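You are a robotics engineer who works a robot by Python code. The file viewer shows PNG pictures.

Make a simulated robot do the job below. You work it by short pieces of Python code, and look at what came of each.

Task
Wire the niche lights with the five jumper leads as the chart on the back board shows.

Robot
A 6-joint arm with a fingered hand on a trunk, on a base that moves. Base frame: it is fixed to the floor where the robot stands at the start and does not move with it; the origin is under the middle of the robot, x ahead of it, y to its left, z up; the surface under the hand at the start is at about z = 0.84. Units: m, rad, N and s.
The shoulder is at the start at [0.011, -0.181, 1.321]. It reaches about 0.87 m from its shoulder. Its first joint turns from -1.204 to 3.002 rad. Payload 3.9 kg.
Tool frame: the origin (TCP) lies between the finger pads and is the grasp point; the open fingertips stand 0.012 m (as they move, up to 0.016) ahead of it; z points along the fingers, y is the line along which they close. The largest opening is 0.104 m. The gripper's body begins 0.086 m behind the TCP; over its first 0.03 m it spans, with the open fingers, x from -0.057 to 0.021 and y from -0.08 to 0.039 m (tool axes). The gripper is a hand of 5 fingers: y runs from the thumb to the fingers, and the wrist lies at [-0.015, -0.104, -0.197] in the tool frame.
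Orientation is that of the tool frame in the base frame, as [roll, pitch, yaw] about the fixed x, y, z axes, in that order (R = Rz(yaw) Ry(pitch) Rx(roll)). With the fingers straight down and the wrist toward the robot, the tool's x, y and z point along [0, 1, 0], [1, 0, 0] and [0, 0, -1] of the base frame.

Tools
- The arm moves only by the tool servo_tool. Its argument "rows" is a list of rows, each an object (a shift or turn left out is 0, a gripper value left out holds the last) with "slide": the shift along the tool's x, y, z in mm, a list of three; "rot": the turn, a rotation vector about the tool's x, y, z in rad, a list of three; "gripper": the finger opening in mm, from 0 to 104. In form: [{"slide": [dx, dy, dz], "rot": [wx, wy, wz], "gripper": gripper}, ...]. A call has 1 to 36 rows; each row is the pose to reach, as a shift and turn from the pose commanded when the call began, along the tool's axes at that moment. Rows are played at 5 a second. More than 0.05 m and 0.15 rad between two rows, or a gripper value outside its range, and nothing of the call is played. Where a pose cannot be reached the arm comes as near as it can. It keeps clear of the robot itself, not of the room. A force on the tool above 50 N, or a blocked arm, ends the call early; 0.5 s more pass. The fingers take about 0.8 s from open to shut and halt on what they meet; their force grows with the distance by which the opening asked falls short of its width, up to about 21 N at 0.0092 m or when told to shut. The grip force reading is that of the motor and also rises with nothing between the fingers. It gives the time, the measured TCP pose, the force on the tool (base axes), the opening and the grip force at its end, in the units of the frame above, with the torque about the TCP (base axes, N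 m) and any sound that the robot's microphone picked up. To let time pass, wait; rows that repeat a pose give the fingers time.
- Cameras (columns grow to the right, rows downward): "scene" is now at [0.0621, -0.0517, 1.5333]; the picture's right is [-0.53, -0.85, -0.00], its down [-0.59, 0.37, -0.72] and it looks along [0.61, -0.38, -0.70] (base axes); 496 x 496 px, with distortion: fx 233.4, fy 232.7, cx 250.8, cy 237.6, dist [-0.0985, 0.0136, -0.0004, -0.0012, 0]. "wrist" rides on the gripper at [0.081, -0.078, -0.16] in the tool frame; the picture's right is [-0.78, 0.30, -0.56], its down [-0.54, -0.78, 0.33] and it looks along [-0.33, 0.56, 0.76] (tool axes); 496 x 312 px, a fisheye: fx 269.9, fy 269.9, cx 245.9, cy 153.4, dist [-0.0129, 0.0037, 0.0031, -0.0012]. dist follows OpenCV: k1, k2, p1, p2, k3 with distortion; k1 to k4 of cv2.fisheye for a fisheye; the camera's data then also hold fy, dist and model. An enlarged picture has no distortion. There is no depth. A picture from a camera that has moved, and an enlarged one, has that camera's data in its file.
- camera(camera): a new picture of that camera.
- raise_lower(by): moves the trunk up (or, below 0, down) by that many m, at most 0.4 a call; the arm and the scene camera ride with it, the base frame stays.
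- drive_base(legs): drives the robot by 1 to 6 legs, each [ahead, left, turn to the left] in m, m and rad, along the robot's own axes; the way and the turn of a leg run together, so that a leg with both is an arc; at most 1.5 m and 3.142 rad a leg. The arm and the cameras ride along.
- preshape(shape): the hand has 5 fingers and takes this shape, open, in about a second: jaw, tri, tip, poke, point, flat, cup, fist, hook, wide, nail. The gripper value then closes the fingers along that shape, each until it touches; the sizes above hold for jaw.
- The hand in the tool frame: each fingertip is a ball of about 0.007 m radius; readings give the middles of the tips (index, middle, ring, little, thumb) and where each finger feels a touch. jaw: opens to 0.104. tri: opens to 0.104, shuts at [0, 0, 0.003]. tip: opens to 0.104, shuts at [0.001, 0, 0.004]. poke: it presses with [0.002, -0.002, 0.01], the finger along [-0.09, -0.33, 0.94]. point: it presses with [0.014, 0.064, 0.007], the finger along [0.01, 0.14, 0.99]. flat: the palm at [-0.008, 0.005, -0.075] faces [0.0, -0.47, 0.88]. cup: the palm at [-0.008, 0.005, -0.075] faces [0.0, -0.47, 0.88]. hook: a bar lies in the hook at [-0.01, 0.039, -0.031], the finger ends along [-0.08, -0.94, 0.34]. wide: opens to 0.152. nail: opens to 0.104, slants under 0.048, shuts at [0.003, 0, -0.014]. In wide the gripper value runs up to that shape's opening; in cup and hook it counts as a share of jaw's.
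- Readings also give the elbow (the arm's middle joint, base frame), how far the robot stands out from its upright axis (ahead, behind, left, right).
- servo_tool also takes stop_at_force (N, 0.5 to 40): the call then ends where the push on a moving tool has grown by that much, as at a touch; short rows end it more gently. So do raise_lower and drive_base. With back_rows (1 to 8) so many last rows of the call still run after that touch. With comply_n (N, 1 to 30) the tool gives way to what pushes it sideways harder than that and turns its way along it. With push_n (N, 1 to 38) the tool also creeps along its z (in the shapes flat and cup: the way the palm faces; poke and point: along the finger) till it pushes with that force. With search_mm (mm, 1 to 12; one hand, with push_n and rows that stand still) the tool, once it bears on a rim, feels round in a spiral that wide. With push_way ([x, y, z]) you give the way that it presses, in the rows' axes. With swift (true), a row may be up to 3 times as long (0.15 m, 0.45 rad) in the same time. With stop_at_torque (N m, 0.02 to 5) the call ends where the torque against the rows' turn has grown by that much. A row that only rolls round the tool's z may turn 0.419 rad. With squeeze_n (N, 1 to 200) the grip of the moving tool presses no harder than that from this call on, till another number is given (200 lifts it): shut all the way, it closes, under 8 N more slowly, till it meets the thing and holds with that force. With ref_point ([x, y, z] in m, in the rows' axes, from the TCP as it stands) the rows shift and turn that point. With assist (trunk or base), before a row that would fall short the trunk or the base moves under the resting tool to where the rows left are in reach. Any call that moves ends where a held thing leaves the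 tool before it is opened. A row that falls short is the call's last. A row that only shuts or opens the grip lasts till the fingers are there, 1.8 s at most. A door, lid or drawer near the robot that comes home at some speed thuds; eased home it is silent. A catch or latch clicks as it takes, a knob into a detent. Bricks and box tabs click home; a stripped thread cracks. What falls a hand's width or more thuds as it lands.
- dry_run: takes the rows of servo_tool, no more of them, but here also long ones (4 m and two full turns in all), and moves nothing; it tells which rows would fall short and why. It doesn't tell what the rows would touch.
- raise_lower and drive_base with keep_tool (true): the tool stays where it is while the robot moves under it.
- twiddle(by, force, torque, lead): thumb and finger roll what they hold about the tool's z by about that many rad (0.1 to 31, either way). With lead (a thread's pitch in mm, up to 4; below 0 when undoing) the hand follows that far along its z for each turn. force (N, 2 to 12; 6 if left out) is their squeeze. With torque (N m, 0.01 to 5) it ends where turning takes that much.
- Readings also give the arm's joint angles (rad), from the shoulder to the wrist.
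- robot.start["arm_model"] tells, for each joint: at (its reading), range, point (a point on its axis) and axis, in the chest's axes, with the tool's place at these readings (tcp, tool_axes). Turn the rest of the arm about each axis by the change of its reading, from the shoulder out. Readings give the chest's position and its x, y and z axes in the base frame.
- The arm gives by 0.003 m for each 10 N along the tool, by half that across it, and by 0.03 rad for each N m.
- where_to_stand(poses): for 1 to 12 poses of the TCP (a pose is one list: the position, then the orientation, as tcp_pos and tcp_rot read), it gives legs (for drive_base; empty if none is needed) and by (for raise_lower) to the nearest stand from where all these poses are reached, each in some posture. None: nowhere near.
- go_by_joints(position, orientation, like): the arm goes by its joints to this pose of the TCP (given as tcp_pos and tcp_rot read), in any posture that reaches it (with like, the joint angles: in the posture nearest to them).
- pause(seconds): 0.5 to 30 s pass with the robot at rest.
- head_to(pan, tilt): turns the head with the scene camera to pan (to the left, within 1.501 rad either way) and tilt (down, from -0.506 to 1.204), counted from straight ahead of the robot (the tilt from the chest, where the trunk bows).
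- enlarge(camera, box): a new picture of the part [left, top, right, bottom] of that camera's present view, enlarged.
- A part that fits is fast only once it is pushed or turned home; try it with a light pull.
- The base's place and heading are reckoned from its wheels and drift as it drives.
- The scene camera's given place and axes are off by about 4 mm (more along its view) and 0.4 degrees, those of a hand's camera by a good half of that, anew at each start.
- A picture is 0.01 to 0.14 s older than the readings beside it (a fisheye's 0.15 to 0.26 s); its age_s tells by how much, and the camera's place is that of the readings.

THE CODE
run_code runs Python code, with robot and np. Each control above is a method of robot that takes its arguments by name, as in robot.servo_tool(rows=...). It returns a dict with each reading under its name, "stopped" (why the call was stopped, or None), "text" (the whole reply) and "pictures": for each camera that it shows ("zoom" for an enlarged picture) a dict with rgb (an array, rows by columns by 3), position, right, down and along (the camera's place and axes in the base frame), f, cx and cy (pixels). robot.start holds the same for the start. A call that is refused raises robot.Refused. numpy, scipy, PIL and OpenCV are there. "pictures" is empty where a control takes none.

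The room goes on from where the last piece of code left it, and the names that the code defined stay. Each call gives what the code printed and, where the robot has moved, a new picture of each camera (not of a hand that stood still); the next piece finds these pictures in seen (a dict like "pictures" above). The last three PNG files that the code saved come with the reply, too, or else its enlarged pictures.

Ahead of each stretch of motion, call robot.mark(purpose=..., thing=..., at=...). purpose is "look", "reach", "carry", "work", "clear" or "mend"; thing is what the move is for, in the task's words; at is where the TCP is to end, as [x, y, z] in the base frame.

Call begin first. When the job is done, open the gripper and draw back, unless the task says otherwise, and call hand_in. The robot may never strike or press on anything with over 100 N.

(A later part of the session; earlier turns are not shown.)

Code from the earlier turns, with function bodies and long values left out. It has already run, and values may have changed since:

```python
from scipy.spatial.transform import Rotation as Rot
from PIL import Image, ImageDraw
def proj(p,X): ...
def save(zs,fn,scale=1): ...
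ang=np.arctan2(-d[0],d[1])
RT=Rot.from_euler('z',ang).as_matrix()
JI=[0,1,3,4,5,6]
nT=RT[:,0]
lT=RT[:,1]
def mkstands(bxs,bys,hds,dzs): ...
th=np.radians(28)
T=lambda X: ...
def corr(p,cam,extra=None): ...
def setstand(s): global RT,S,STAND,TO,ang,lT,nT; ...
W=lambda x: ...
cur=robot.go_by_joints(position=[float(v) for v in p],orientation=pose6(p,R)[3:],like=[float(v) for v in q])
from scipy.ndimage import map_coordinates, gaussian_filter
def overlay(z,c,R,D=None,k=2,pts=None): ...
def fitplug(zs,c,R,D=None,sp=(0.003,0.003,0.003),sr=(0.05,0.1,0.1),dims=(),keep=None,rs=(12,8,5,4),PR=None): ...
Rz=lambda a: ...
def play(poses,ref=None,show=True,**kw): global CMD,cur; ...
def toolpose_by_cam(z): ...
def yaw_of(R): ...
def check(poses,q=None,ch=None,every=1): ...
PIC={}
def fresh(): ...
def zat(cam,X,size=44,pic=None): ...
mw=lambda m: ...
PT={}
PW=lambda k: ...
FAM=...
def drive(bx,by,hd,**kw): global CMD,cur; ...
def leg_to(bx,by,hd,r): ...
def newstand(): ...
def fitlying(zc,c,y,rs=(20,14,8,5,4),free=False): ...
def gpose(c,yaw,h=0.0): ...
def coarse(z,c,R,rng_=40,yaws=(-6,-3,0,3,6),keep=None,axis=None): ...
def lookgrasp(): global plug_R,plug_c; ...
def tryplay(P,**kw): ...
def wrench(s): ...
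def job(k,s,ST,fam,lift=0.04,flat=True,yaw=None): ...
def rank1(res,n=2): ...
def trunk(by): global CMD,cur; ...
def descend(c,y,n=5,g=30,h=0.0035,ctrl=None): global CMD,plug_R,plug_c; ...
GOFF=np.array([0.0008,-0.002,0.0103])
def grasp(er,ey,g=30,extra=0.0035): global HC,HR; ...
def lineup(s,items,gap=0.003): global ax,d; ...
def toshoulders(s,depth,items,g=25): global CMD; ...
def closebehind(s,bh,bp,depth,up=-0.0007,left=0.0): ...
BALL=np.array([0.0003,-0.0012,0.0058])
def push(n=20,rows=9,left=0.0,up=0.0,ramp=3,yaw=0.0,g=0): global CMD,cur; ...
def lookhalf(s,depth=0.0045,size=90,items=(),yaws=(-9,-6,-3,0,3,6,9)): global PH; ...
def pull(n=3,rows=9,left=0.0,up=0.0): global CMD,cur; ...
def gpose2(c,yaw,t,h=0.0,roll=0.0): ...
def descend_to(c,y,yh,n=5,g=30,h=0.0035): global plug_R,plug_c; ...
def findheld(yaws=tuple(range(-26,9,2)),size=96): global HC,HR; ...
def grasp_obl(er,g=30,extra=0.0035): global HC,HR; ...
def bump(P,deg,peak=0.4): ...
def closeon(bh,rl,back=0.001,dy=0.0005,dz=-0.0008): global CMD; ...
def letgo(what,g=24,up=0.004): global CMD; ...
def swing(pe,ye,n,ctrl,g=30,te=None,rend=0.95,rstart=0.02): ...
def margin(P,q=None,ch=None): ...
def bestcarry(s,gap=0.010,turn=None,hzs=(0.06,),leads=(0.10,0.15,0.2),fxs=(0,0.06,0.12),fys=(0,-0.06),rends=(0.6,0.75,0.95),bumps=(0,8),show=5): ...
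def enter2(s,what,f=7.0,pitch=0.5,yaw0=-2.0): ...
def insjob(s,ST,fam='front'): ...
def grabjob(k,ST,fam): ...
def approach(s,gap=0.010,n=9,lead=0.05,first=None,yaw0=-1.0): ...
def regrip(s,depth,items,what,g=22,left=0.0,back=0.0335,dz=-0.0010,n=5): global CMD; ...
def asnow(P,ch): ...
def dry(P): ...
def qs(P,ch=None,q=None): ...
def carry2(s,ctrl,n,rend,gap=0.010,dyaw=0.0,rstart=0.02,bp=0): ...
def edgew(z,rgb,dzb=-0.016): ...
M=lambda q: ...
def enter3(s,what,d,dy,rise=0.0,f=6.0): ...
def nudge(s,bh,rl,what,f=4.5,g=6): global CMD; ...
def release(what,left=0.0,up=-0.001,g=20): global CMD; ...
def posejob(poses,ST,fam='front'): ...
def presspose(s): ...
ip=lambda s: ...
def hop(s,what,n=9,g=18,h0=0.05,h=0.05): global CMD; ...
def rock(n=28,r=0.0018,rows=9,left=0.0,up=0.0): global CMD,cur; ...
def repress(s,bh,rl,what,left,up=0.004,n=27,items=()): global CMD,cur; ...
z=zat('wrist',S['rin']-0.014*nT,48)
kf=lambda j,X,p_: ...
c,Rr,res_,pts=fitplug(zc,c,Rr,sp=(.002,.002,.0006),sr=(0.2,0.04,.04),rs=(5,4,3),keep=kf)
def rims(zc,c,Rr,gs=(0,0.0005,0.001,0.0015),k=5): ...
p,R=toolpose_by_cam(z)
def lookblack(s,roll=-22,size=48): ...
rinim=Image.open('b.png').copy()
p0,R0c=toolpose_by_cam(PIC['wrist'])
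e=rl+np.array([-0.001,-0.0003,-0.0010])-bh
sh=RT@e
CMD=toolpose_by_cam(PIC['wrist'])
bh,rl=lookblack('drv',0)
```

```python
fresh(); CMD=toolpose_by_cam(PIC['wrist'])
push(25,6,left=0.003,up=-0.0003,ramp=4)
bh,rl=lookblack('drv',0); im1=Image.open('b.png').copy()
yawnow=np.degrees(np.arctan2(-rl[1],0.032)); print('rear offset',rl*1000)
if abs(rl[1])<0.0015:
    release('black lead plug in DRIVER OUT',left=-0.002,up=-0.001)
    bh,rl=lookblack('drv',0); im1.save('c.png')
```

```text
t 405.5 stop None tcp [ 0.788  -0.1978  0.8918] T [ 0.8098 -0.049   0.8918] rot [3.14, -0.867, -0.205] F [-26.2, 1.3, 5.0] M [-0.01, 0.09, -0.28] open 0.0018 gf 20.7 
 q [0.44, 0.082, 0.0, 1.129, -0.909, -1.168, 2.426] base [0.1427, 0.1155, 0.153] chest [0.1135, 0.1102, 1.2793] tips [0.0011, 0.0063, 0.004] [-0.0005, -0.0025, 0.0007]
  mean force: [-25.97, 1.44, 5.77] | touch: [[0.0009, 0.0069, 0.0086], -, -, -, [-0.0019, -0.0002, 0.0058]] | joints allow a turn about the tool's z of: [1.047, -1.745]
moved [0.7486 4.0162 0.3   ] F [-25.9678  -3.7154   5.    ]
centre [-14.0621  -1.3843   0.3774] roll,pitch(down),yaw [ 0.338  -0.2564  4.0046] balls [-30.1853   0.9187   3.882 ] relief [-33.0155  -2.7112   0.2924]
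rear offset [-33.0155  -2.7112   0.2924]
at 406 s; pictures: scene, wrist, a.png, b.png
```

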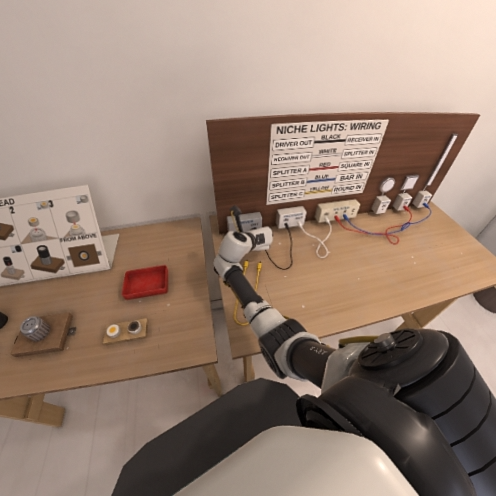

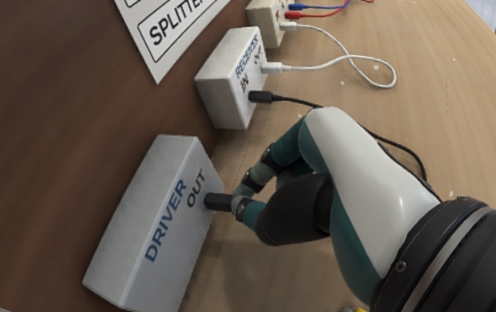

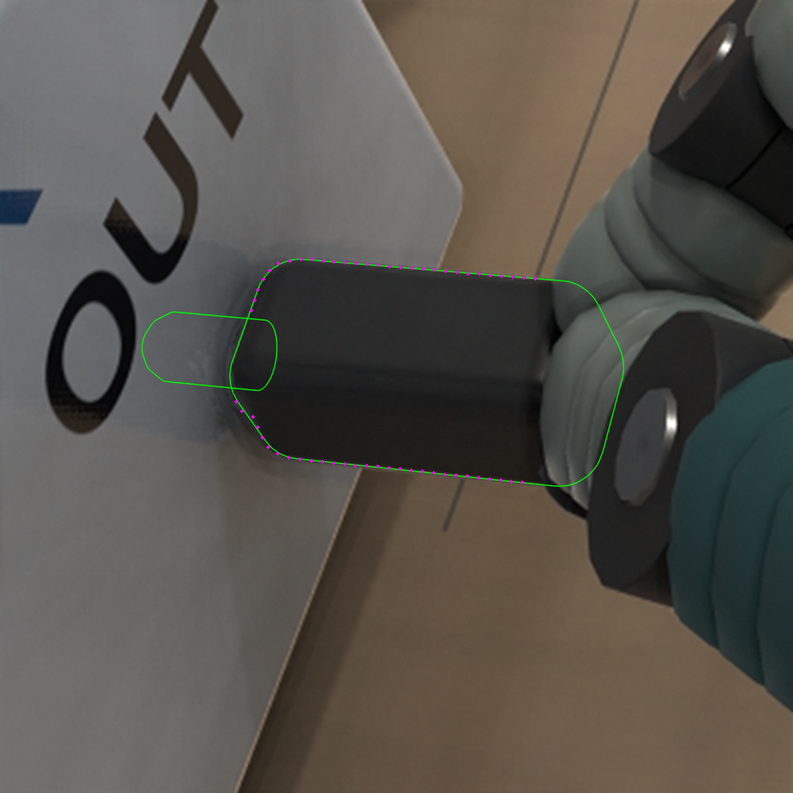

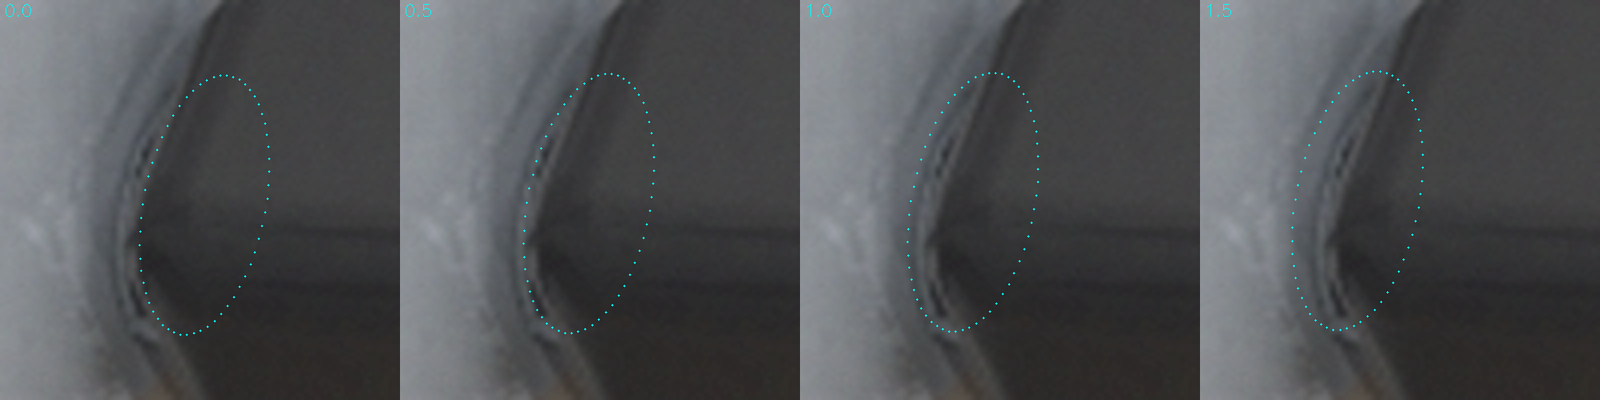

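```python
fresh(); CMD=toolpose_by_cam(PIC['wrist'])
push(25,6,left=0.0035,up=-0.0005,ramp=4)
bh,rl=lookblack('drv',0)
```

```text
t 407.0 stop None tcp [ 0.7877 -0.1968  0.8907] T [ 0.8093 -0.048   0.8907] rot [3.14, -0.867, -0.205] F [-25.5, -0.3, 7.0] M [-0.06, 0.1, -0.26] open 0.0013 gf 21.3 
 q [0.44, 0.075, 0.0, 1.127, -0.918, -1.169, 2.431] base [0.1428, 0.1155, 0.153] chest [0.1143, 0.11, 1.2792] tips [0.0011, 0.0063, 0.004] [0.0001, -0.001, 0.001]
  mean force: [-25.85, 0.15, 5.61] | touch: [[0.0009, 0.008, 0.0092], -, -, -, [-0.0016, -0.0015, 0.0067]] | joints allow a turn about the tool's z of: [1.047, -1.745]
moved [-0.485   0.9245 -1.1   ] F [-24.9758  -5.1527   7.    ]
centre [-14.6315  -1.1574  -0.1471] roll,pitch(down),yaw [ 0.7926 -0.7499 -1.2497] balls [-31.5024   2.6437   3.5054] relief [-33.6253  -0.743   -0.3958]
at 407 s; pictures: scene, wrist, a.png, b.png
```

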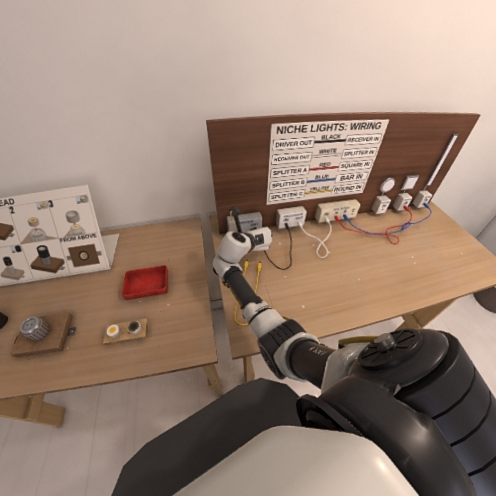

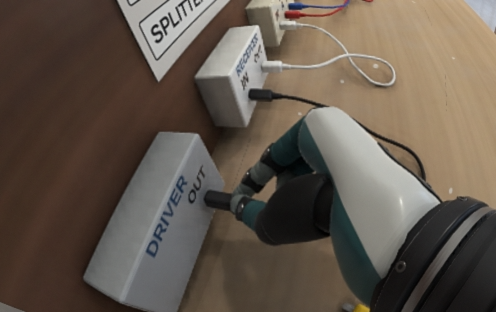

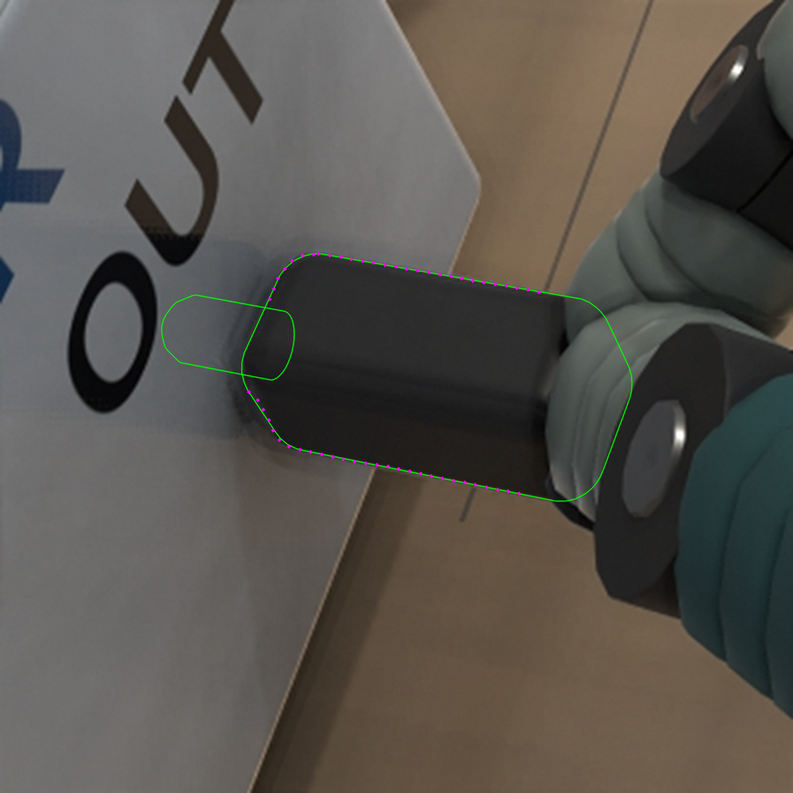

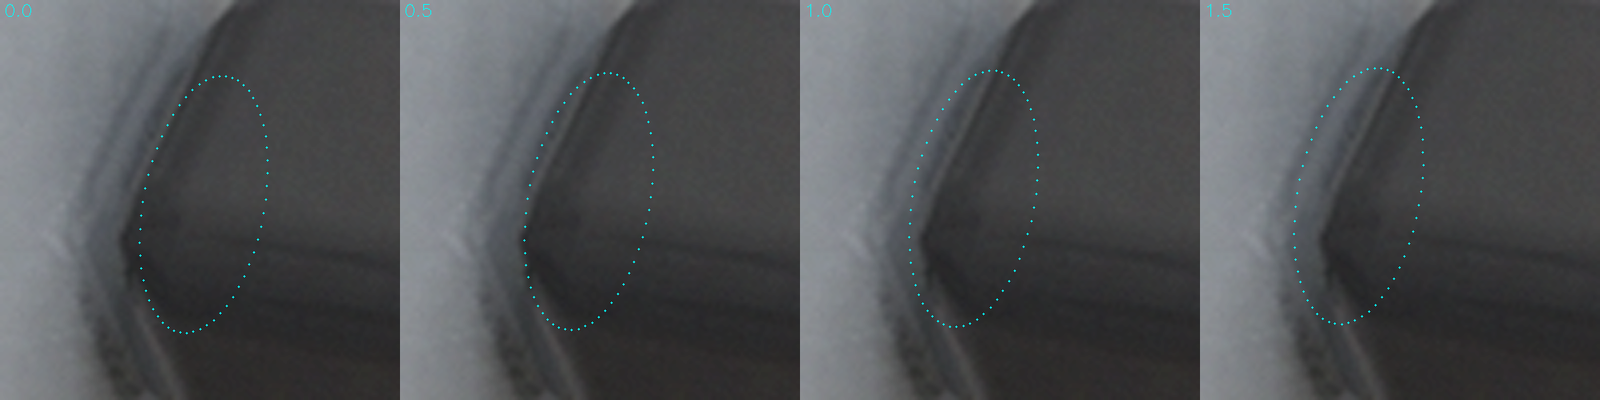

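```python
release('black lead plug in DRIVER OUT',left=-0.004,up=0.0)
bh,rl=lookblack('drv',0)
c,y=PW('y2'); print(T(c))
zy=zat('scene',c,44); zc=corr(zy,'scene'); c2,R2=coarse(zc,c,Rz(y),40); c2,R2,im=fitlying(zc,c2,yaw_of(R2),rs=(6,5,4)); save(im,'c.png',0.6)
fresh(); CMD=toolpose_by_cam(PIC['wrist']); p0=CMD[0]; pe,Re=gpose(c2,yaw_of(R2),0.004)
P=swing(pe,yaw_of(R2),12,[p0+[0,0,0.045]-0.02*nT+0.01*lT,pe+[0,0,0.07]],rend=0.8,rstart=0.05,g=30)
check(P); print(dry(P+[(*gpose(c2,yaw_of(R2),-0.003),30)]))
for p,R,g in P[::2]: print(T(p).round(3),np.degrees(yaw_of(R)-ang).round(0))
```

```text
t 408.0 stop None tcp [ 0.7866 -0.1975  0.8906] T [ 0.8084 -0.0489  0.8906] rot [-3.138, -0.876, -0.199] F [-7.2, 0.7, 3.3] M [-0.02, 0.01, -0.09] open 0.0011 gf 21.0 
 q [0.414, 0.079, 0.0, 1.168, -0.909, -1.162, 2.423] base [0.143, 0.1155, 0.153] chest [0.119, 0.1103, 1.2789] tips [0.0011, 0.0063, 0.004] [0.0012, -0.0012, 0.0014]
  touch: [[0.0009, 0.0071, 0.0087], -, -, -, [0.0002, -0.0011, 0.0077]] | joints allow a turn about the tool's z of: [1.047, -1.745]
moved [-0.9465 -0.8967 -0.1   ] F [-7.2015 -0.6845  3.3   ]
t 410.8 stop None tcp [ 0.7832 -0.1947  0.8902] T [ 0.8045 -0.0468  0.8902] rot [-3.137, -0.876, -0.197] F [0.1, -1.1, -0.2] M [0.02, 0.0, -0.01] open 0.0198 gf 0.1 
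 q [0.403, 0.075, 0.0, 1.189, -0.909, -1.169, 2.416] base [0.1428, 0.1155, 0.153] chest [0.1198, 0.1091, 1.279] tips [0.0002, 0.0171, 0.0038] [0.0003, -0.0164, 0.0028]
  joints allow a turn about the tool's z of: [1.047, -1.745]
  err mm [ 1.5201  2.118  -1.383 ] mrad [ 0.2129 -2.0605  0.7734]
centre [-15.5488  -0.168   -1.2166] roll,pitch(down),yaw [ 3.0073 -0.6014  0.2356] balls [-35.1963   4.9155   1.6389] relief [-34.5476  -0.2462  -1.416 ]
[ 0.6879 -0.0301  0.8444]
T [ 0.6872 -0.0311  0.8444] yawT -22.2
margins [0.48, 0.46, 0.45, 0.43, 0.41, 0.3, 0.23, 0.2, 0.19, 0.2, 0.23, 0.24] end q [ 0.39 -0.05  0.    1.28 -0.83 -1.77  2.37] step 0.02 0.104
every row is in reach
[ 0.802 -0.045  0.894] -0.0
[ 0.786 -0.041  0.908] -4.0
[ 0.755 -0.037  0.917] -10.0
[ 0.717 -0.033  0.91 ] -17.0
[ 0.691 -0.031  0.888] -22.0
[ 0.682 -0.031  0.864] -22.0
at 411 s; pictures: scene, wrist, a.png, b.png, c.png
```

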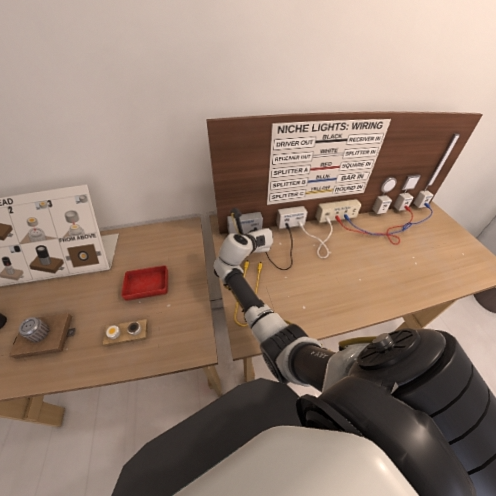

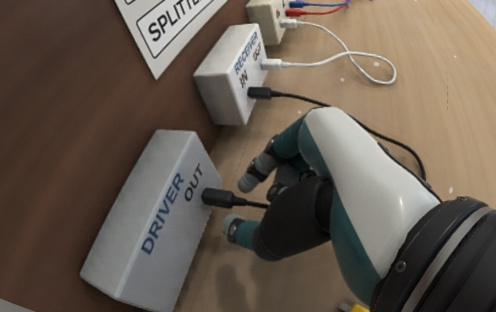

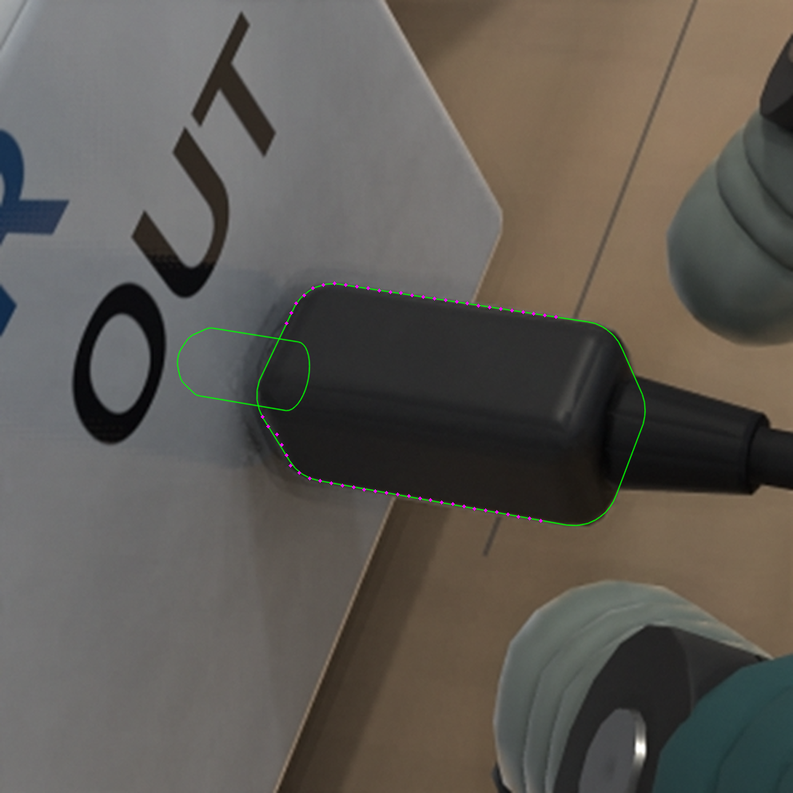

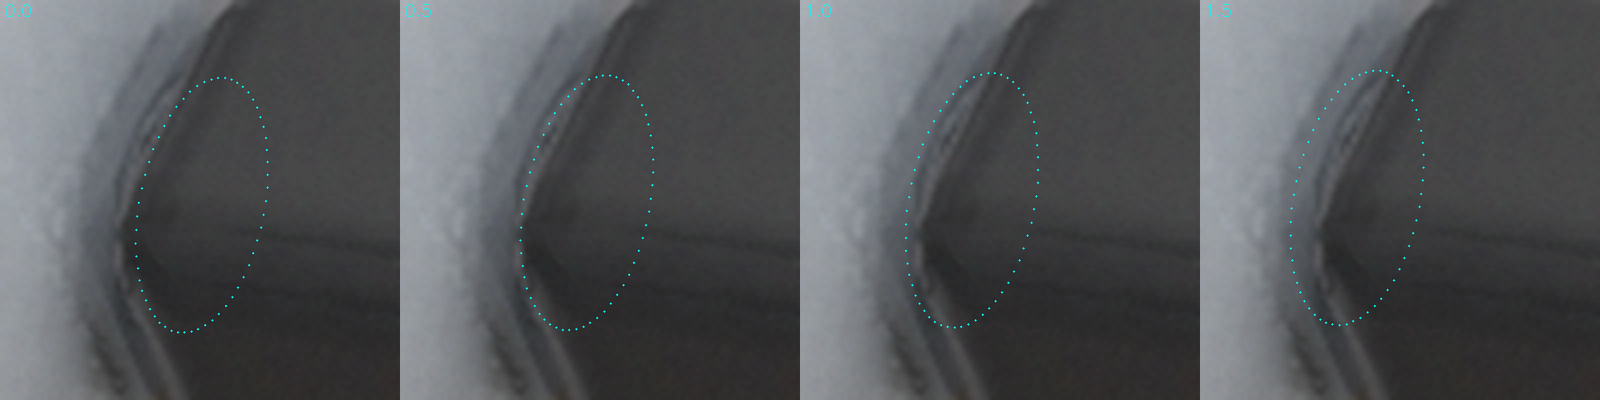

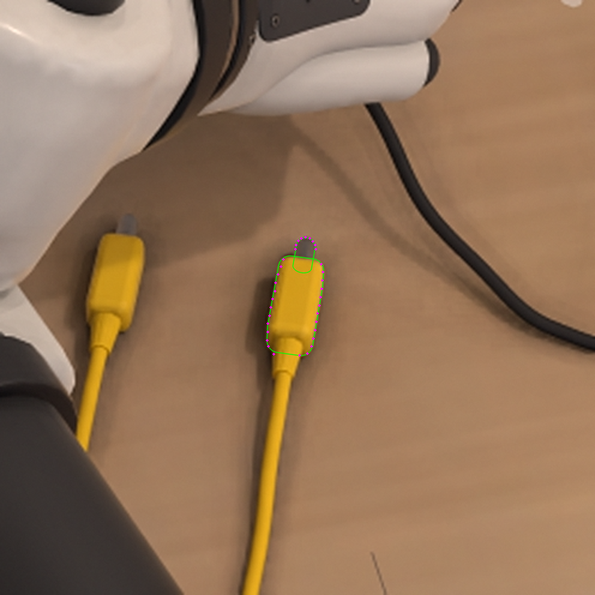

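```python
robot.mark(purpose='reach',thing='right-hand plug of the yellow lead',at=[float(v) for v in gpose(c2,yaw_of(R2))[0]])
plug_c,plug_R=c2,R2
play(P); er,ey=lookgrasp()
```

```text
t 413.7 stop None tcp [ 0.6663 -0.1585  0.8555] T [ 0.6829 -0.0336  0.8555] rot [-3.137, -0.487, -0.579] F [-0.5, -1.2, -1.0] M [0.0, 0.02, 0.02] open 0.0292 gf 0.0 
 q [0.389, -0.054, 0.0, 1.297, -0.84, -1.772, 2.358] base [0.1428, 0.1155, 0.153] chest [0.1196, 0.1094, 1.279] tips [-0.0001, 0.0217, 0.0034] [0.0005, -0.0233, 0.0036]
  joints allow a turn about the tool's z of: [0.524, -4.538]
  err mm [ 1.5442 -2.6705 -0.3   ] mrad [4.3955 0.0354 1.7646]
plug T [ 0.6855 -0.0311  0.8441] yawT -22.3 in tool [-1.9116 -3.4535 11.0081] to go fwd,left,up [-2.0618  1.4535 -1.8983] yaw err -0.1566302791916832 roll,pitch [0.5849 1.38  ]
at 414 s; pictures: scene, wrist, a.png
```

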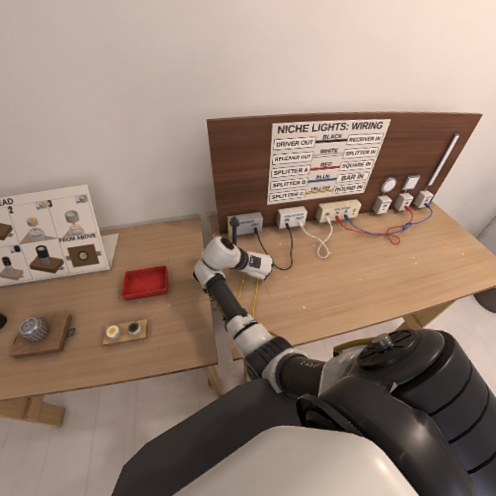

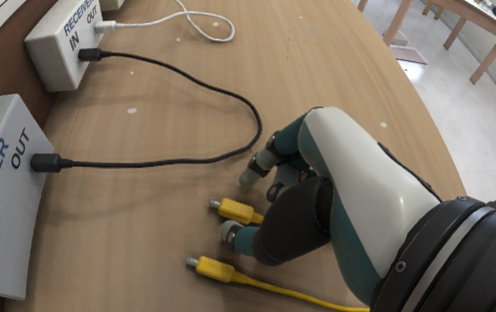

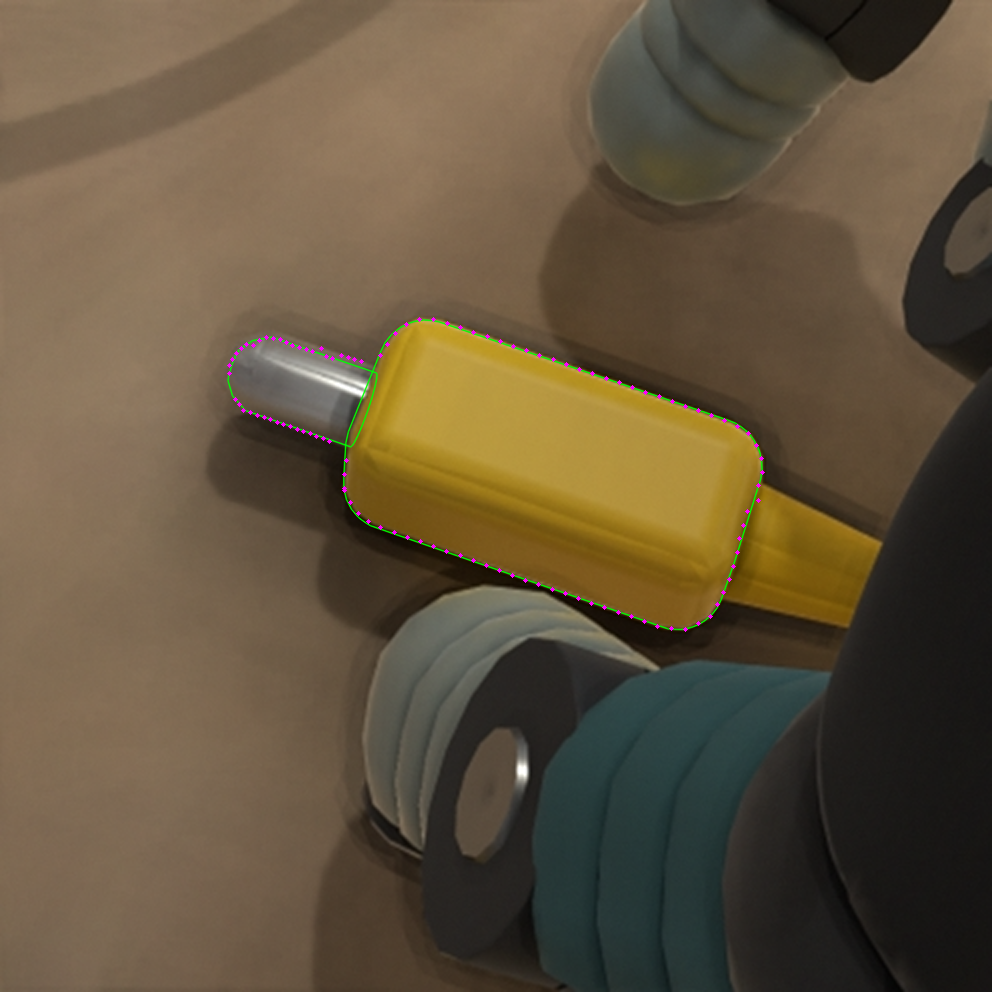

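```python
import inspect
print(cur['text']); print(PT['y1'],PT['y2']); print({k:T(v).round(4) for k,v in S.items()}); print(FAM, np.degrees(th), GOFF)
fresh(); save([PIC['scene'],PIC['wrist']],'a.png',1.5)
```

```text
time_s: 413.7
tcp_pos: [0.6663, -0.1585, 0.8555]
tcp_rot: [-3.137, -0.487, -0.579]
wrist_force: [-0.5, -1.2, -1.0]
wrist_torque: [0.0, 0.02, 0.02]
opening: 0.0292
gripper_force: 0.0
shape: tip
fingertips: [[-0.0001, 0.0217, 0.0034], [-0.0088, -0.004, -0.0463], [-0.0245, -0.0071, -0.0562], [-0.0364, -0.0076, -0.0621], [0.0005, -0.0233, 0.0036]]
joint angles: [0.389, -0.054, 0.0, 1.297, -0.84, -1.772, 2.358]
elbow: [0.3277, -0.0199, 0.9798]
joints allow a turn about the tool's z of: [0.524, -4.538]
trunk travel left (down, up): [-0.382, 0.075]
robot x, y, heading: [0.1428, 0.1155, 0.153]
stands out: [0.508, 0.311, 0.286, 0.384]
chest position: [0.1196, 0.1094, 1.279]
chest axes: [[0.9881, 0.153, -0.0171], [-0.153, 0.9882, 0.002], [0.0172, 0.0006, 0.9999]]
head pan, tilt: [-0.564, 0.768]
(array([0.7058, 0.0143, 0.8444]), np.float64(-0.3748182782062548)) (array([ 0.6879, -0.0301,  0.8444]), np.float64(-0.3821788020593564))
{'drv': array([ 0.8445, -0.0496,  0.8834]), 'rin': array([ 0.8445, -0.1777,  0.8834]), 'rout': array([ 0.8445, -0.2317,  0.8834]), 'sin': array([ 0.8445, -0.3517,  0.8834]), 'A': array([ 0.8445, -0.3977,  0.8834]), 'B': array([ 0.8445, -0.4378,  0.8834]), 'C': array([ 0.8445, -0.4778,  0.8834]), 'round': array([ 0.8445, -0.6349,  0.8834]), 'square': array([ 0.8445, -0.7549,  0.8834]), 'bar': array([ 0.8445, -0.875 ,  0.8834])}
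{'flip': [-0.5, 1.1, 0, 1.2, -1.7, 1.6, 0.5], 'flipup': [-0.7, 1.9, 0, 1.2, -1.3, 1.6, 0.5], 'front': [0.6, 0.6, 0, 0.9, -0.2, -1.5, 2.5], 'left': [0.1, 0.5, 0, 1.6, 1.0, -1.1, 0.0], 'mid': [0.5, 0.5, 0, 1.3, 0.0, -1.2, 1.7]} 28.0 [ 0.0008 -0.002   0.0103]
at 414 s; pictures: a.png
```

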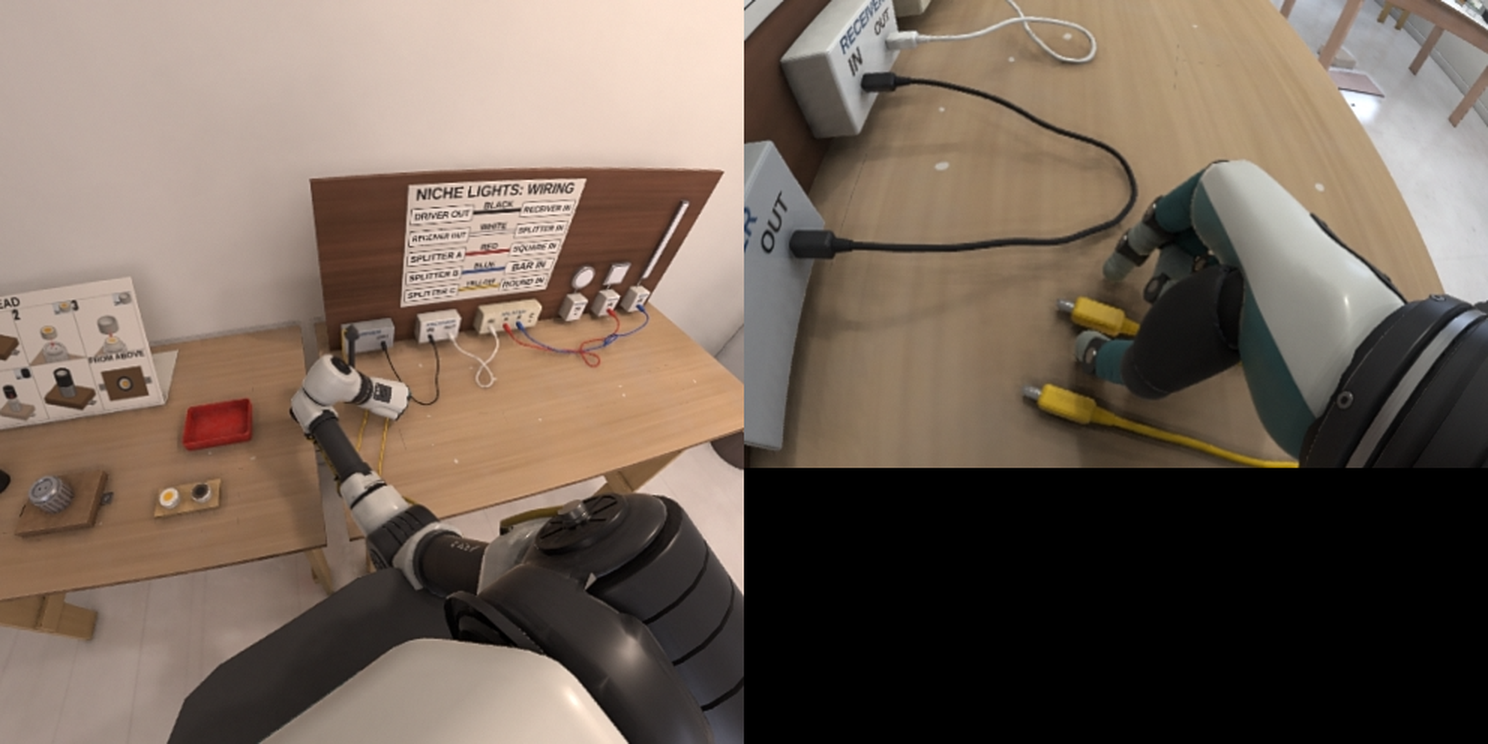

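```python
print(er*1000,ey)
robot.mark(purpose='reach',thing='yellow jumper lead, first plug',at=[float(v) for v in CMD[0]+[0,0,-0.002]])
ok=grasp(er,ey,extra=0.004); print(ok)
```

```text
[-2.0618  1.4535 -1.8983] -0.0027337140802128346
t 415.3 stop None tcp [ 0.6648 -0.1552  0.8528] T [ 0.6808 -0.0306  0.8528] rot [-3.137, -0.487, -0.579] F [1.3, 0.3, 1.3] M [-0.02, -0.03, 0.04] open 0.0293 gf 0.1 
 q [0.386, -0.059, 0.0, 1.288, -0.843, -1.765, 2.368] base [0.1428, 0.1155, 0.153] chest [0.1194, 0.1096, 1.279] tips [-0.0001, 0.0217, 0.0034] [0.0005, -0.0233, 0.0036]
  touch: [-, -, -, -, [-0.0067, -0.0245, 0.0107]] | joints allow a turn about the tool's z of: [0.698, -4.538]
  err mm [ 0.8039 -1.8407  2.5   ] mrad [4.3955 0.0354 1.7646]
t 416.6 stop None tcp [ 0.6647 -0.1551  0.8524] T [ 0.6807 -0.0305  0.8524] rot [-3.137, -0.487, -0.579] F [0.4, 0.8, 1.0] M [0.02, -0.02, -0.01] open 0.0062 gf 9.0 
 q [0.386, -0.059, 0.0, 1.288, -0.843, -1.765, 2.368] base [0.1428, 0.1155, 0.153] chest [0.1195, 0.1095, 1.279] tips [0.0009, 0.0066, 0.0036] [0.0016, -0.0144, 0.0025]
  touch: [[0.0008, 0.0032, 0.0038], -, -, -, [0.0002, -0.0088, 0.0038]] | joints allow a turn about the tool's z of: [0.698, -4.538]
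  err mm [ 0.6866 -1.7616  1.8   ] mrad [4.3955 0.0354 1.7646]
held c [ 1.4485 -1.2054 10.2885] tip [20.8702 -2.1614 20.5785] roll,pitch,yaw deg [ 0.7103 -0.0843  2.4905]
True
at 417 s; pictures: scene, wrist, b.png
```

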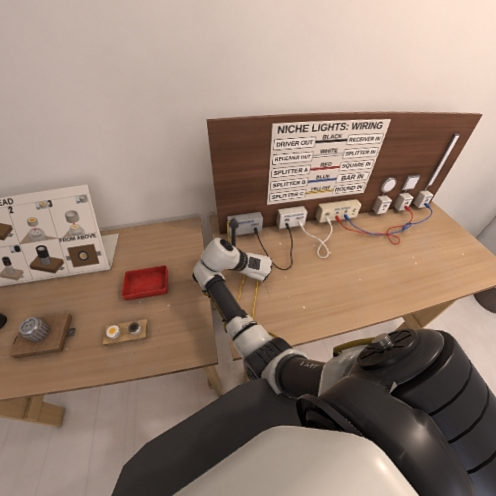

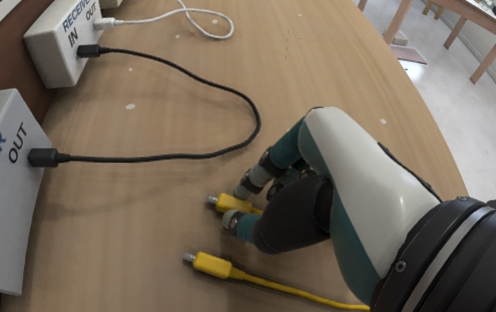

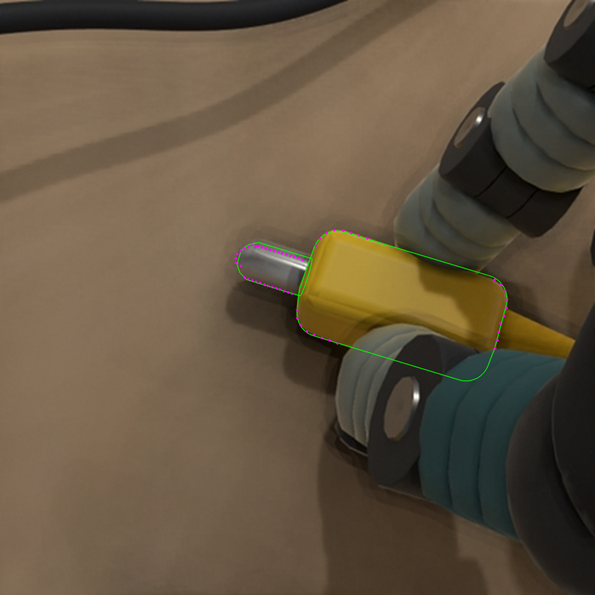

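```python
fresh(); CMD=toolpose_by_cam(PIC['wrist']); p0=CMD[0]; print(T(p0),np.degrees(yaw_of(CMD[1])-ang))
z=zat('scene',W([0.55,-0.05,0.84]),150); save(z,'a.png',1.6)
for pe_,yw,te in [((0.60,-0.13,0.925),-20,33),((0.60,-0.20,0.925),-20,33),((0.60,-0.25,0.925),-20,33),((0.61,-0.25,0.925),-20,28),((0.60,-0.25,0.925),-10,28),((0.60,-0.20,0.925),-10,28)]:
    pe=W(pe_); P=swing(pe,np.radians(yw)+ang,10,[p0+[0,0,0.05],W([0.62,-0.06,0.925])],g=0,te=np.radians(te))
    print(pe_,yw,te,margin(P),dry(P),qs(P)[-1])
```

```text
[ 0.6805 -0.0305  0.85  ] -22.2478804575207
(0.6, -0.13, 0.925) -20 33 (np.float64(0.10335561581723995), np.float64(0.09817924280096402)) every row is in reach [ 0.07  0.15  1.9  -0.73 -1.9   2.19]
(0.6, -0.2, 0.925) -20 33 (np.float64(0.07875200203912569), np.float64(0.12405370556208661)) every row is in reach [-0.05  0.44  1.96 -0.42 -1.93  2.34]
(0.6, -0.25, 0.925) -20 33 (np.float64(0.09073203426536747), np.float64(0.19210009665645134)) every row is in reach [-0.18  0.68  1.98 -0.16 -1.89  2.52]
(0.61, -0.25, 0.925) -20 28 (np.float64(0.02727926318941698), np.float64(0.19191443534306235)) every row is in reach [-0.1   0.68  1.93 -0.1  -1.94  2.44]
(0.6, -0.25, 0.925) -10 28 (np.float64(0.10744088710591182), np.float64(0.22838295882149132)) every row is in reach [-0.3   0.86  2.06  0.04 -1.81  2.51]
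(0.6, -0.2, 0.925) -10 28 (np.float64(0.1075586226096581), np.float64(0.14834258774714515)) every row is in reach [-0.12  0.54  2.03 -0.26 -1.89  2.25]
at 417 s; pictures: scene, wrist, a.png
```

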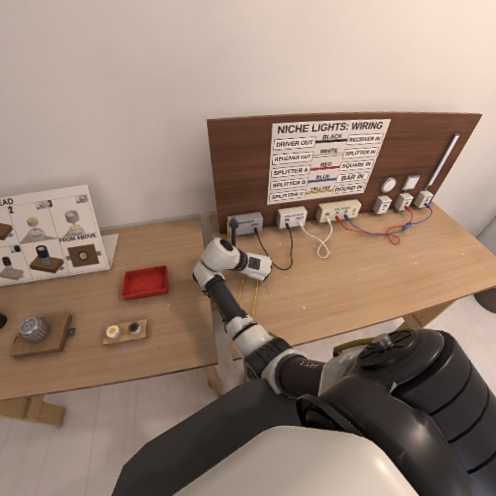

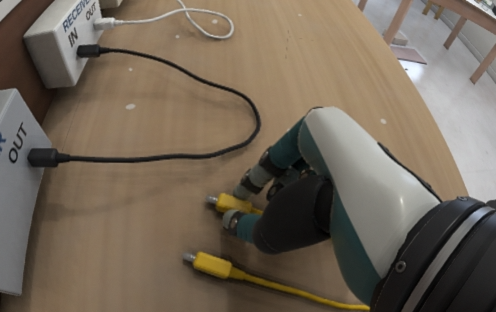

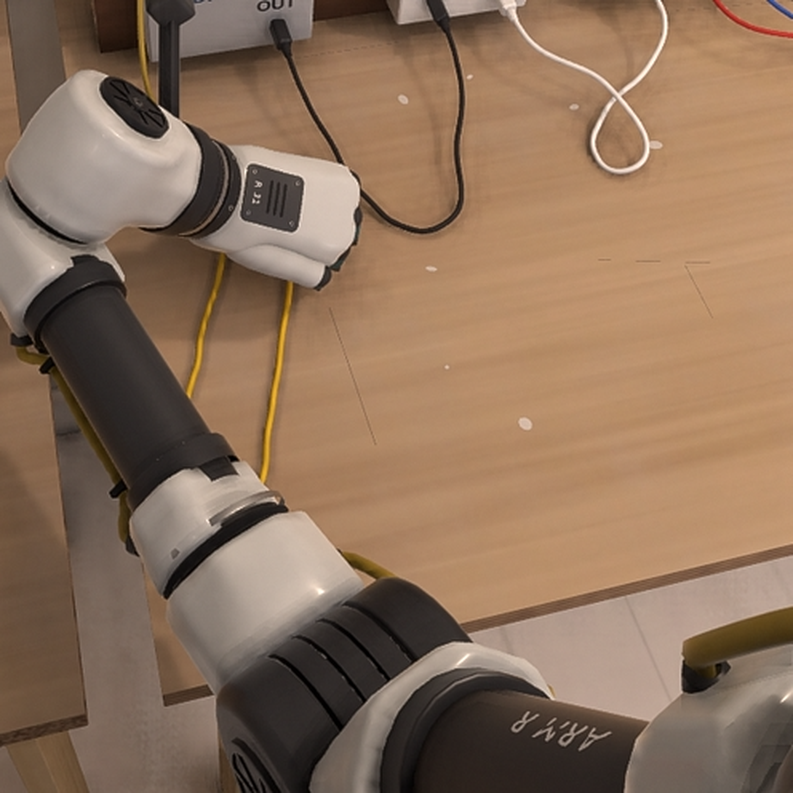

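```python
pe=W((0.595,-0.25,0.925)); P=swing(pe,np.radians(-10)+ang,11,[p0+[0,0,0.05],W([0.615,-0.06,0.928])],g=0,te=np.radians(28))
robot.mark(purpose='carry',thing='yellow jumper lead, first plug, toward ROUND IN',at=[float(v) for v in pe])
ok=tryplay(P)
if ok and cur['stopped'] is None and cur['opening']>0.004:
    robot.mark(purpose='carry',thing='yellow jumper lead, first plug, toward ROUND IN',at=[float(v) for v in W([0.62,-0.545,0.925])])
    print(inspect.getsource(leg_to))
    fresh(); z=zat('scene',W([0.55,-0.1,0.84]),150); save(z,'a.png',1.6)
```

```text
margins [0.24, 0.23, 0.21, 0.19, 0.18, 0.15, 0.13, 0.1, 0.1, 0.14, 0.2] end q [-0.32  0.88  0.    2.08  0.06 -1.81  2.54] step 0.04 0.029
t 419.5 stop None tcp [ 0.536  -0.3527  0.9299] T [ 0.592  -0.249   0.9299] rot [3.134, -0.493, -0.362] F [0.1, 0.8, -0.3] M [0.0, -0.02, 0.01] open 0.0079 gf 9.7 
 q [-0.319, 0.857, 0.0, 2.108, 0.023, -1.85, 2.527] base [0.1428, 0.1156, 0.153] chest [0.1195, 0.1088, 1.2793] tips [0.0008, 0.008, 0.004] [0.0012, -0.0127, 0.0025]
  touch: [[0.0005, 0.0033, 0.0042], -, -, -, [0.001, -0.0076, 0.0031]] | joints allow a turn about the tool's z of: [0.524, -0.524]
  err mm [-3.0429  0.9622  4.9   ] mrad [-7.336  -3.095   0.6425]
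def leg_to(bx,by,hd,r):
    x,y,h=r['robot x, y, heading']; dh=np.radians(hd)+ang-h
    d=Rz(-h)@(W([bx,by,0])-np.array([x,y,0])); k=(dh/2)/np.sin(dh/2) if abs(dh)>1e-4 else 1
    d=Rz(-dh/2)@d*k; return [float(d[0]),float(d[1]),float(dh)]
at 420 s; pictures: scene, wrist, a.png
```

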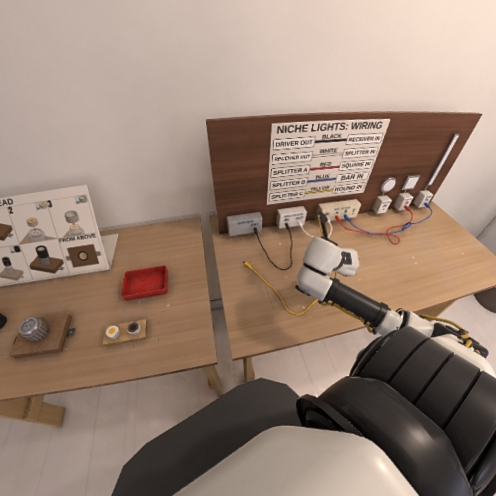

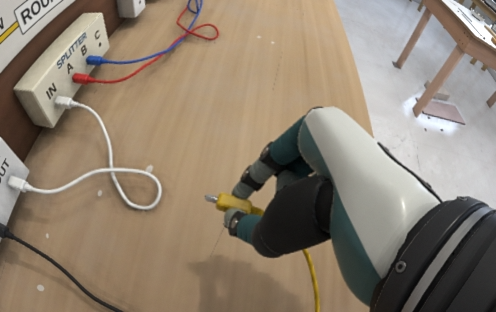

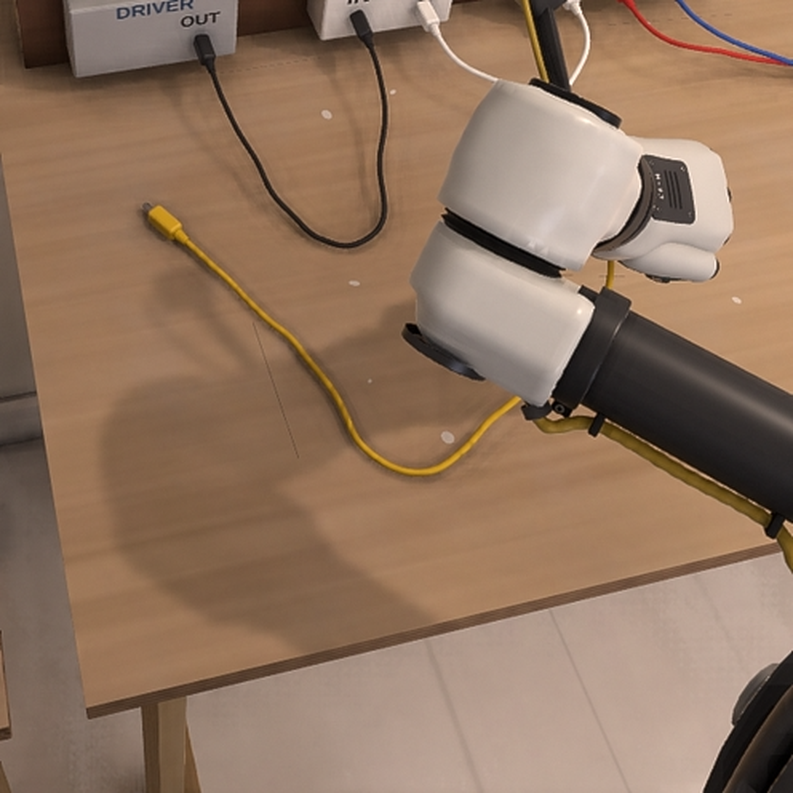

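```python
dz0=-0.04
L,cs,Rs=mkstands([0.05,0.08,0.11,0.14],[-0.12,-0.16,-0.20,-0.24,-0.28],[15,20,25,30,35],[dz0]); ST=(L,cs,Rs)
```

```text
at 420 s; pictures: none, as the robot has not moved
```

```python
mr,Qr,_=insjob('round',ST); mc,Qc,_=insjob('C',ST)
res={}
for (x,y,yw) in [(0.57,-0.17,70),(0.58,-0.22,85),(0.62,-0.22,100)]:
    PT['tmp']=(np.array([x,y,0.8444]),np.radians(yw))
    ms=np.array([grabjob('tmp',ST,f)[0] for f in ('mid','left')]); res[(x,y,yw)]=ms.max(0)
g=np.min(list(res.values()),0)
tot=np.minimum(np.minimum(mr,mc),g)
for i in np.argsort(-tot)[:14]:
    b=L[i]; off=Rz(np.radians(b[2]-20))@np.array([0.474,-0.388,0])
    print(b,'round',mr[i].round(2),Qr[i][JI].round(2),'C',mc[i].round(2),Qc[i][JI].round(2),'y1',[v[i].round(2) for v in res.values()],'tcp',(b[:2]+off[:2]).round(3))
```

```text
[ 0.05 -0.24 35.   -0.04] round 0.32 [ 0.38  0.81  0.9  -0.03 -1.18  2.08] C 0.44 [ 0.53  0.53  0.99 -0.32 -1.41  2.14] y1 [np.float64(0.32), np.float64(0.39), np.float64(0.54)] tcp [ 0.608 -0.492]
[ 0.08 -0.2  30.   -0.04] round 0.4 [ 0.37  0.79  0.96 -0.02 -1.17  2.04] C 0.47 [ 0.47  0.51  1.1  -0.31 -1.41  2.09] y1 [np.float64(0.26), np.float64(0.31), np.float64(0.47)] tcp [ 0.614 -0.5  ]
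[ 0.08 -0.16 30.   -0.04] round 0.25 [ 0.39  0.84  0.84  0.02 -1.07  1.99] C 0.46 [ 0.43  0.59  1.1  -0.23 -1.37  2.08] y1 [np.float64(0.32), np.float64(0.29), np.float64(0.46)] tcp [ 0.614 -0.46 ]
[ 0.11 -0.12 25.   -0.04] round 0.29 [ 0.41  0.82  0.86  0.02 -1.04  1.92] C 0.51 [ 0.4   0.57  1.17 -0.22 -1.36  2.03] y1 [np.float64(0.24), np.float64(0.25), np.float64(0.41)] tcp [ 0.616 -0.465]
[ 0.08 -0.24 35.   -0.04] round 0.26 [ 0.17  0.88  1.13  0.08 -1.28  2.19] C 0.38 [ 0.39  0.55  1.19 -0.27 -1.5   2.16] y1 [np.float64(0.23), np.float64(0.31), np.float64(0.44)] tcp [ 0.638 -0.492]
[ 0.11 -0.16 25.   -0.04] round 0.44 [ 0.37  0.77  0.99 -0.02 -1.14  1.98] C 0.49 [ 0.43  0.49  1.19 -0.31 -1.41  2.04] y1 [np.float64(0.22), np.float64(0.25), np.float64(0.4)] tcp [ 0.616 -0.505]
[ 0.11 -0.16 30.   -0.04] round 0.26 [ 0.15  0.92  1.09  0.14 -1.16  2.12] C 0.43 [ 0.29  0.62  1.29 -0.18 -1.46  2.13] y1 [np.float64(0.25), np.float64(0.22), np.float64(0.37)] tcp [ 0.644 -0.46 ]
[ 0.08 -0.2  35.   -0.04] round 0.22 [ 0.14  0.94  1.06  0.15 -1.18  2.18] C 0.39 [ 0.33  0.64  1.21 -0.18 -1.47  2.17] y1 [np.float64(0.33), np.float64(0.28), np.float64(0.42)] tcp [ 0.638 -0.452]
[ 0.08 -0.16 35.   -0.04] round 0.2 [ 0.14  0.98  0.95  0.21 -1.08  2.13] C 0.35 [ 0.27  0.73  1.2  -0.08 -1.41  2.18] y1 [np.float64(0.27), np.float64(0.25), np.float64(0.25)] tcp [ 0.638 -0.412]
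[ 0.05 -0.28 35.   -0.04] round 0.37 [ 0.4   0.75  0.96 -0.09 -1.26  2.11] C 0.43 [ 0.58  0.45  0.96 -0.4  -1.43  2.15] y1 [np.float64(0.2), np.float64(0.44), np.float64(0.58)] tcp [ 0.608 -0.532]
[ 0.14 -0.12 20.   -0.04] round 0.46 [ 0.39  0.75  0.99 -0.02 -1.1   1.91] C 0.52 [ 0.4   0.48  1.25 -0.3  -1.39  1.98] y1 [np.float64(0.21), np.float64(0.2), np.float64(0.35)] tcp [ 0.614 -0.508]
[ 0.14 -0.12 25.   -0.04] round 0.33 [ 0.18  0.9   1.09  0.13 -1.12  2.04] C 0.47 [ 0.26  0.61  1.34 -0.17 -1.43  2.08] y1 [np.float64(0.17), np.float64(0.18), np.float64(0.32)] tcp [ 0.646 -0.465]
[ 0.11 -0.2  30.   -0.04] round 0.3 [ 0.16  0.86  1.17  0.08 -1.25  2.14] C 0.4 [ 0.35  0.53  1.28 -0.27 -1.5   2.12] y1 [np.float64(0.16), np.float64(0.23), np.float64(0.37)] tcp [ 0.644 -0.5  ]
[ 0.05 -0.24 30.   -0.04] round 0.14 [ 0.57  0.68  0.77 -0.18 -1.14  2.01] C 0.37 [ 0.65  0.42  0.88 -0.44 -1.34  2.1 ] y1 [np.float64(0.2), np.float64(0.44), np.float64(0.6)] tcp [ 0.584 -0.54 ]
at 420 s; pictures: none, as the robot has not moved
```

```python
robot.mark(purpose='carry',thing='yellow jumper lead, first plug, toward ROUND IN',at=[float(v) for v in W([0.614,-0.50,0.928])])
drive(0.075,-0.205,30)
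newstand()
findheld(tuple(range(-14,15,2)))
z=zat('scene',W([0.62,-0.25,0.84]),170); save(z,'b.png',1.6)
for n in ['C','round','m1','m2','m3','m4','m5','m9']:
    X=S[n] if n in S else mw(n); print(n,T(X).round(3),'scene',np.round(proj(PIC['scene'],X)),'wrist',np.round(proj(PIC['wrist'],X)))
```

```text
leg [-0.181 -0.292  0.179]
t 423.2 stop None tcp [ 0.4978 -0.599   0.9278] T [ 0.6014 -0.4981  0.9278] rot [3.136, -0.493, -0.184] F [-0.5, 0.8, 0.2] M [-0.01, 0.02, 0.01] open 0.0079 gf 9.3 
 q [-0.323, 0.862, 0.0, 2.108, 0.026, -1.847, 2.531] base [0.0262, -0.205, 0.33] chest [0.0072, -0.2178, 1.2788] tips [0.0008, 0.008, 0.004] [0.0011, -0.0133, 0.0025]
  touch: [[0.0008, 0.0042, 0.0045], -, -, -, [0.0012, -0.008, 0.0032]]
  base in T [ 0.0634 -0.2012  0.    ] 29.890553090416944
held c [ 2.2842 -1.354   8.4106] roll,pitch,yaw deg [-1.7626 -5.6096  1.2572]
C [ 0.844 -0.478  0.883] scene [310. 221.] wrist [ 29. 150.]
round [ 0.844 -0.635  0.883] scene [347. 221.] wrist [103.  63.]
m1 [ 0.797 -0.197  0.838] scene [240. 239.] wrist [-15. 381.]
m2 [ 0.828 -0.436  0.838] scene [299. 232.] wrist [ 37. 203.]
m3 [ 0.846 -0.784  0.838] scene [377. 228.] wrist [158.  36.]
m4 [ 0.699 -0.308  0.838] scene [271. 257.] wrist [ 76. 360.]
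m5 [ 0.56  -0.356  0.838] scene [290. 290.] wrist [227. 379.]
m9 [ 0.749 -0.264  0.838] scene [258. 248.] wrist [ 27. 365.]
at 424 s; pictures: scene, wrist, a.png, b.png
```

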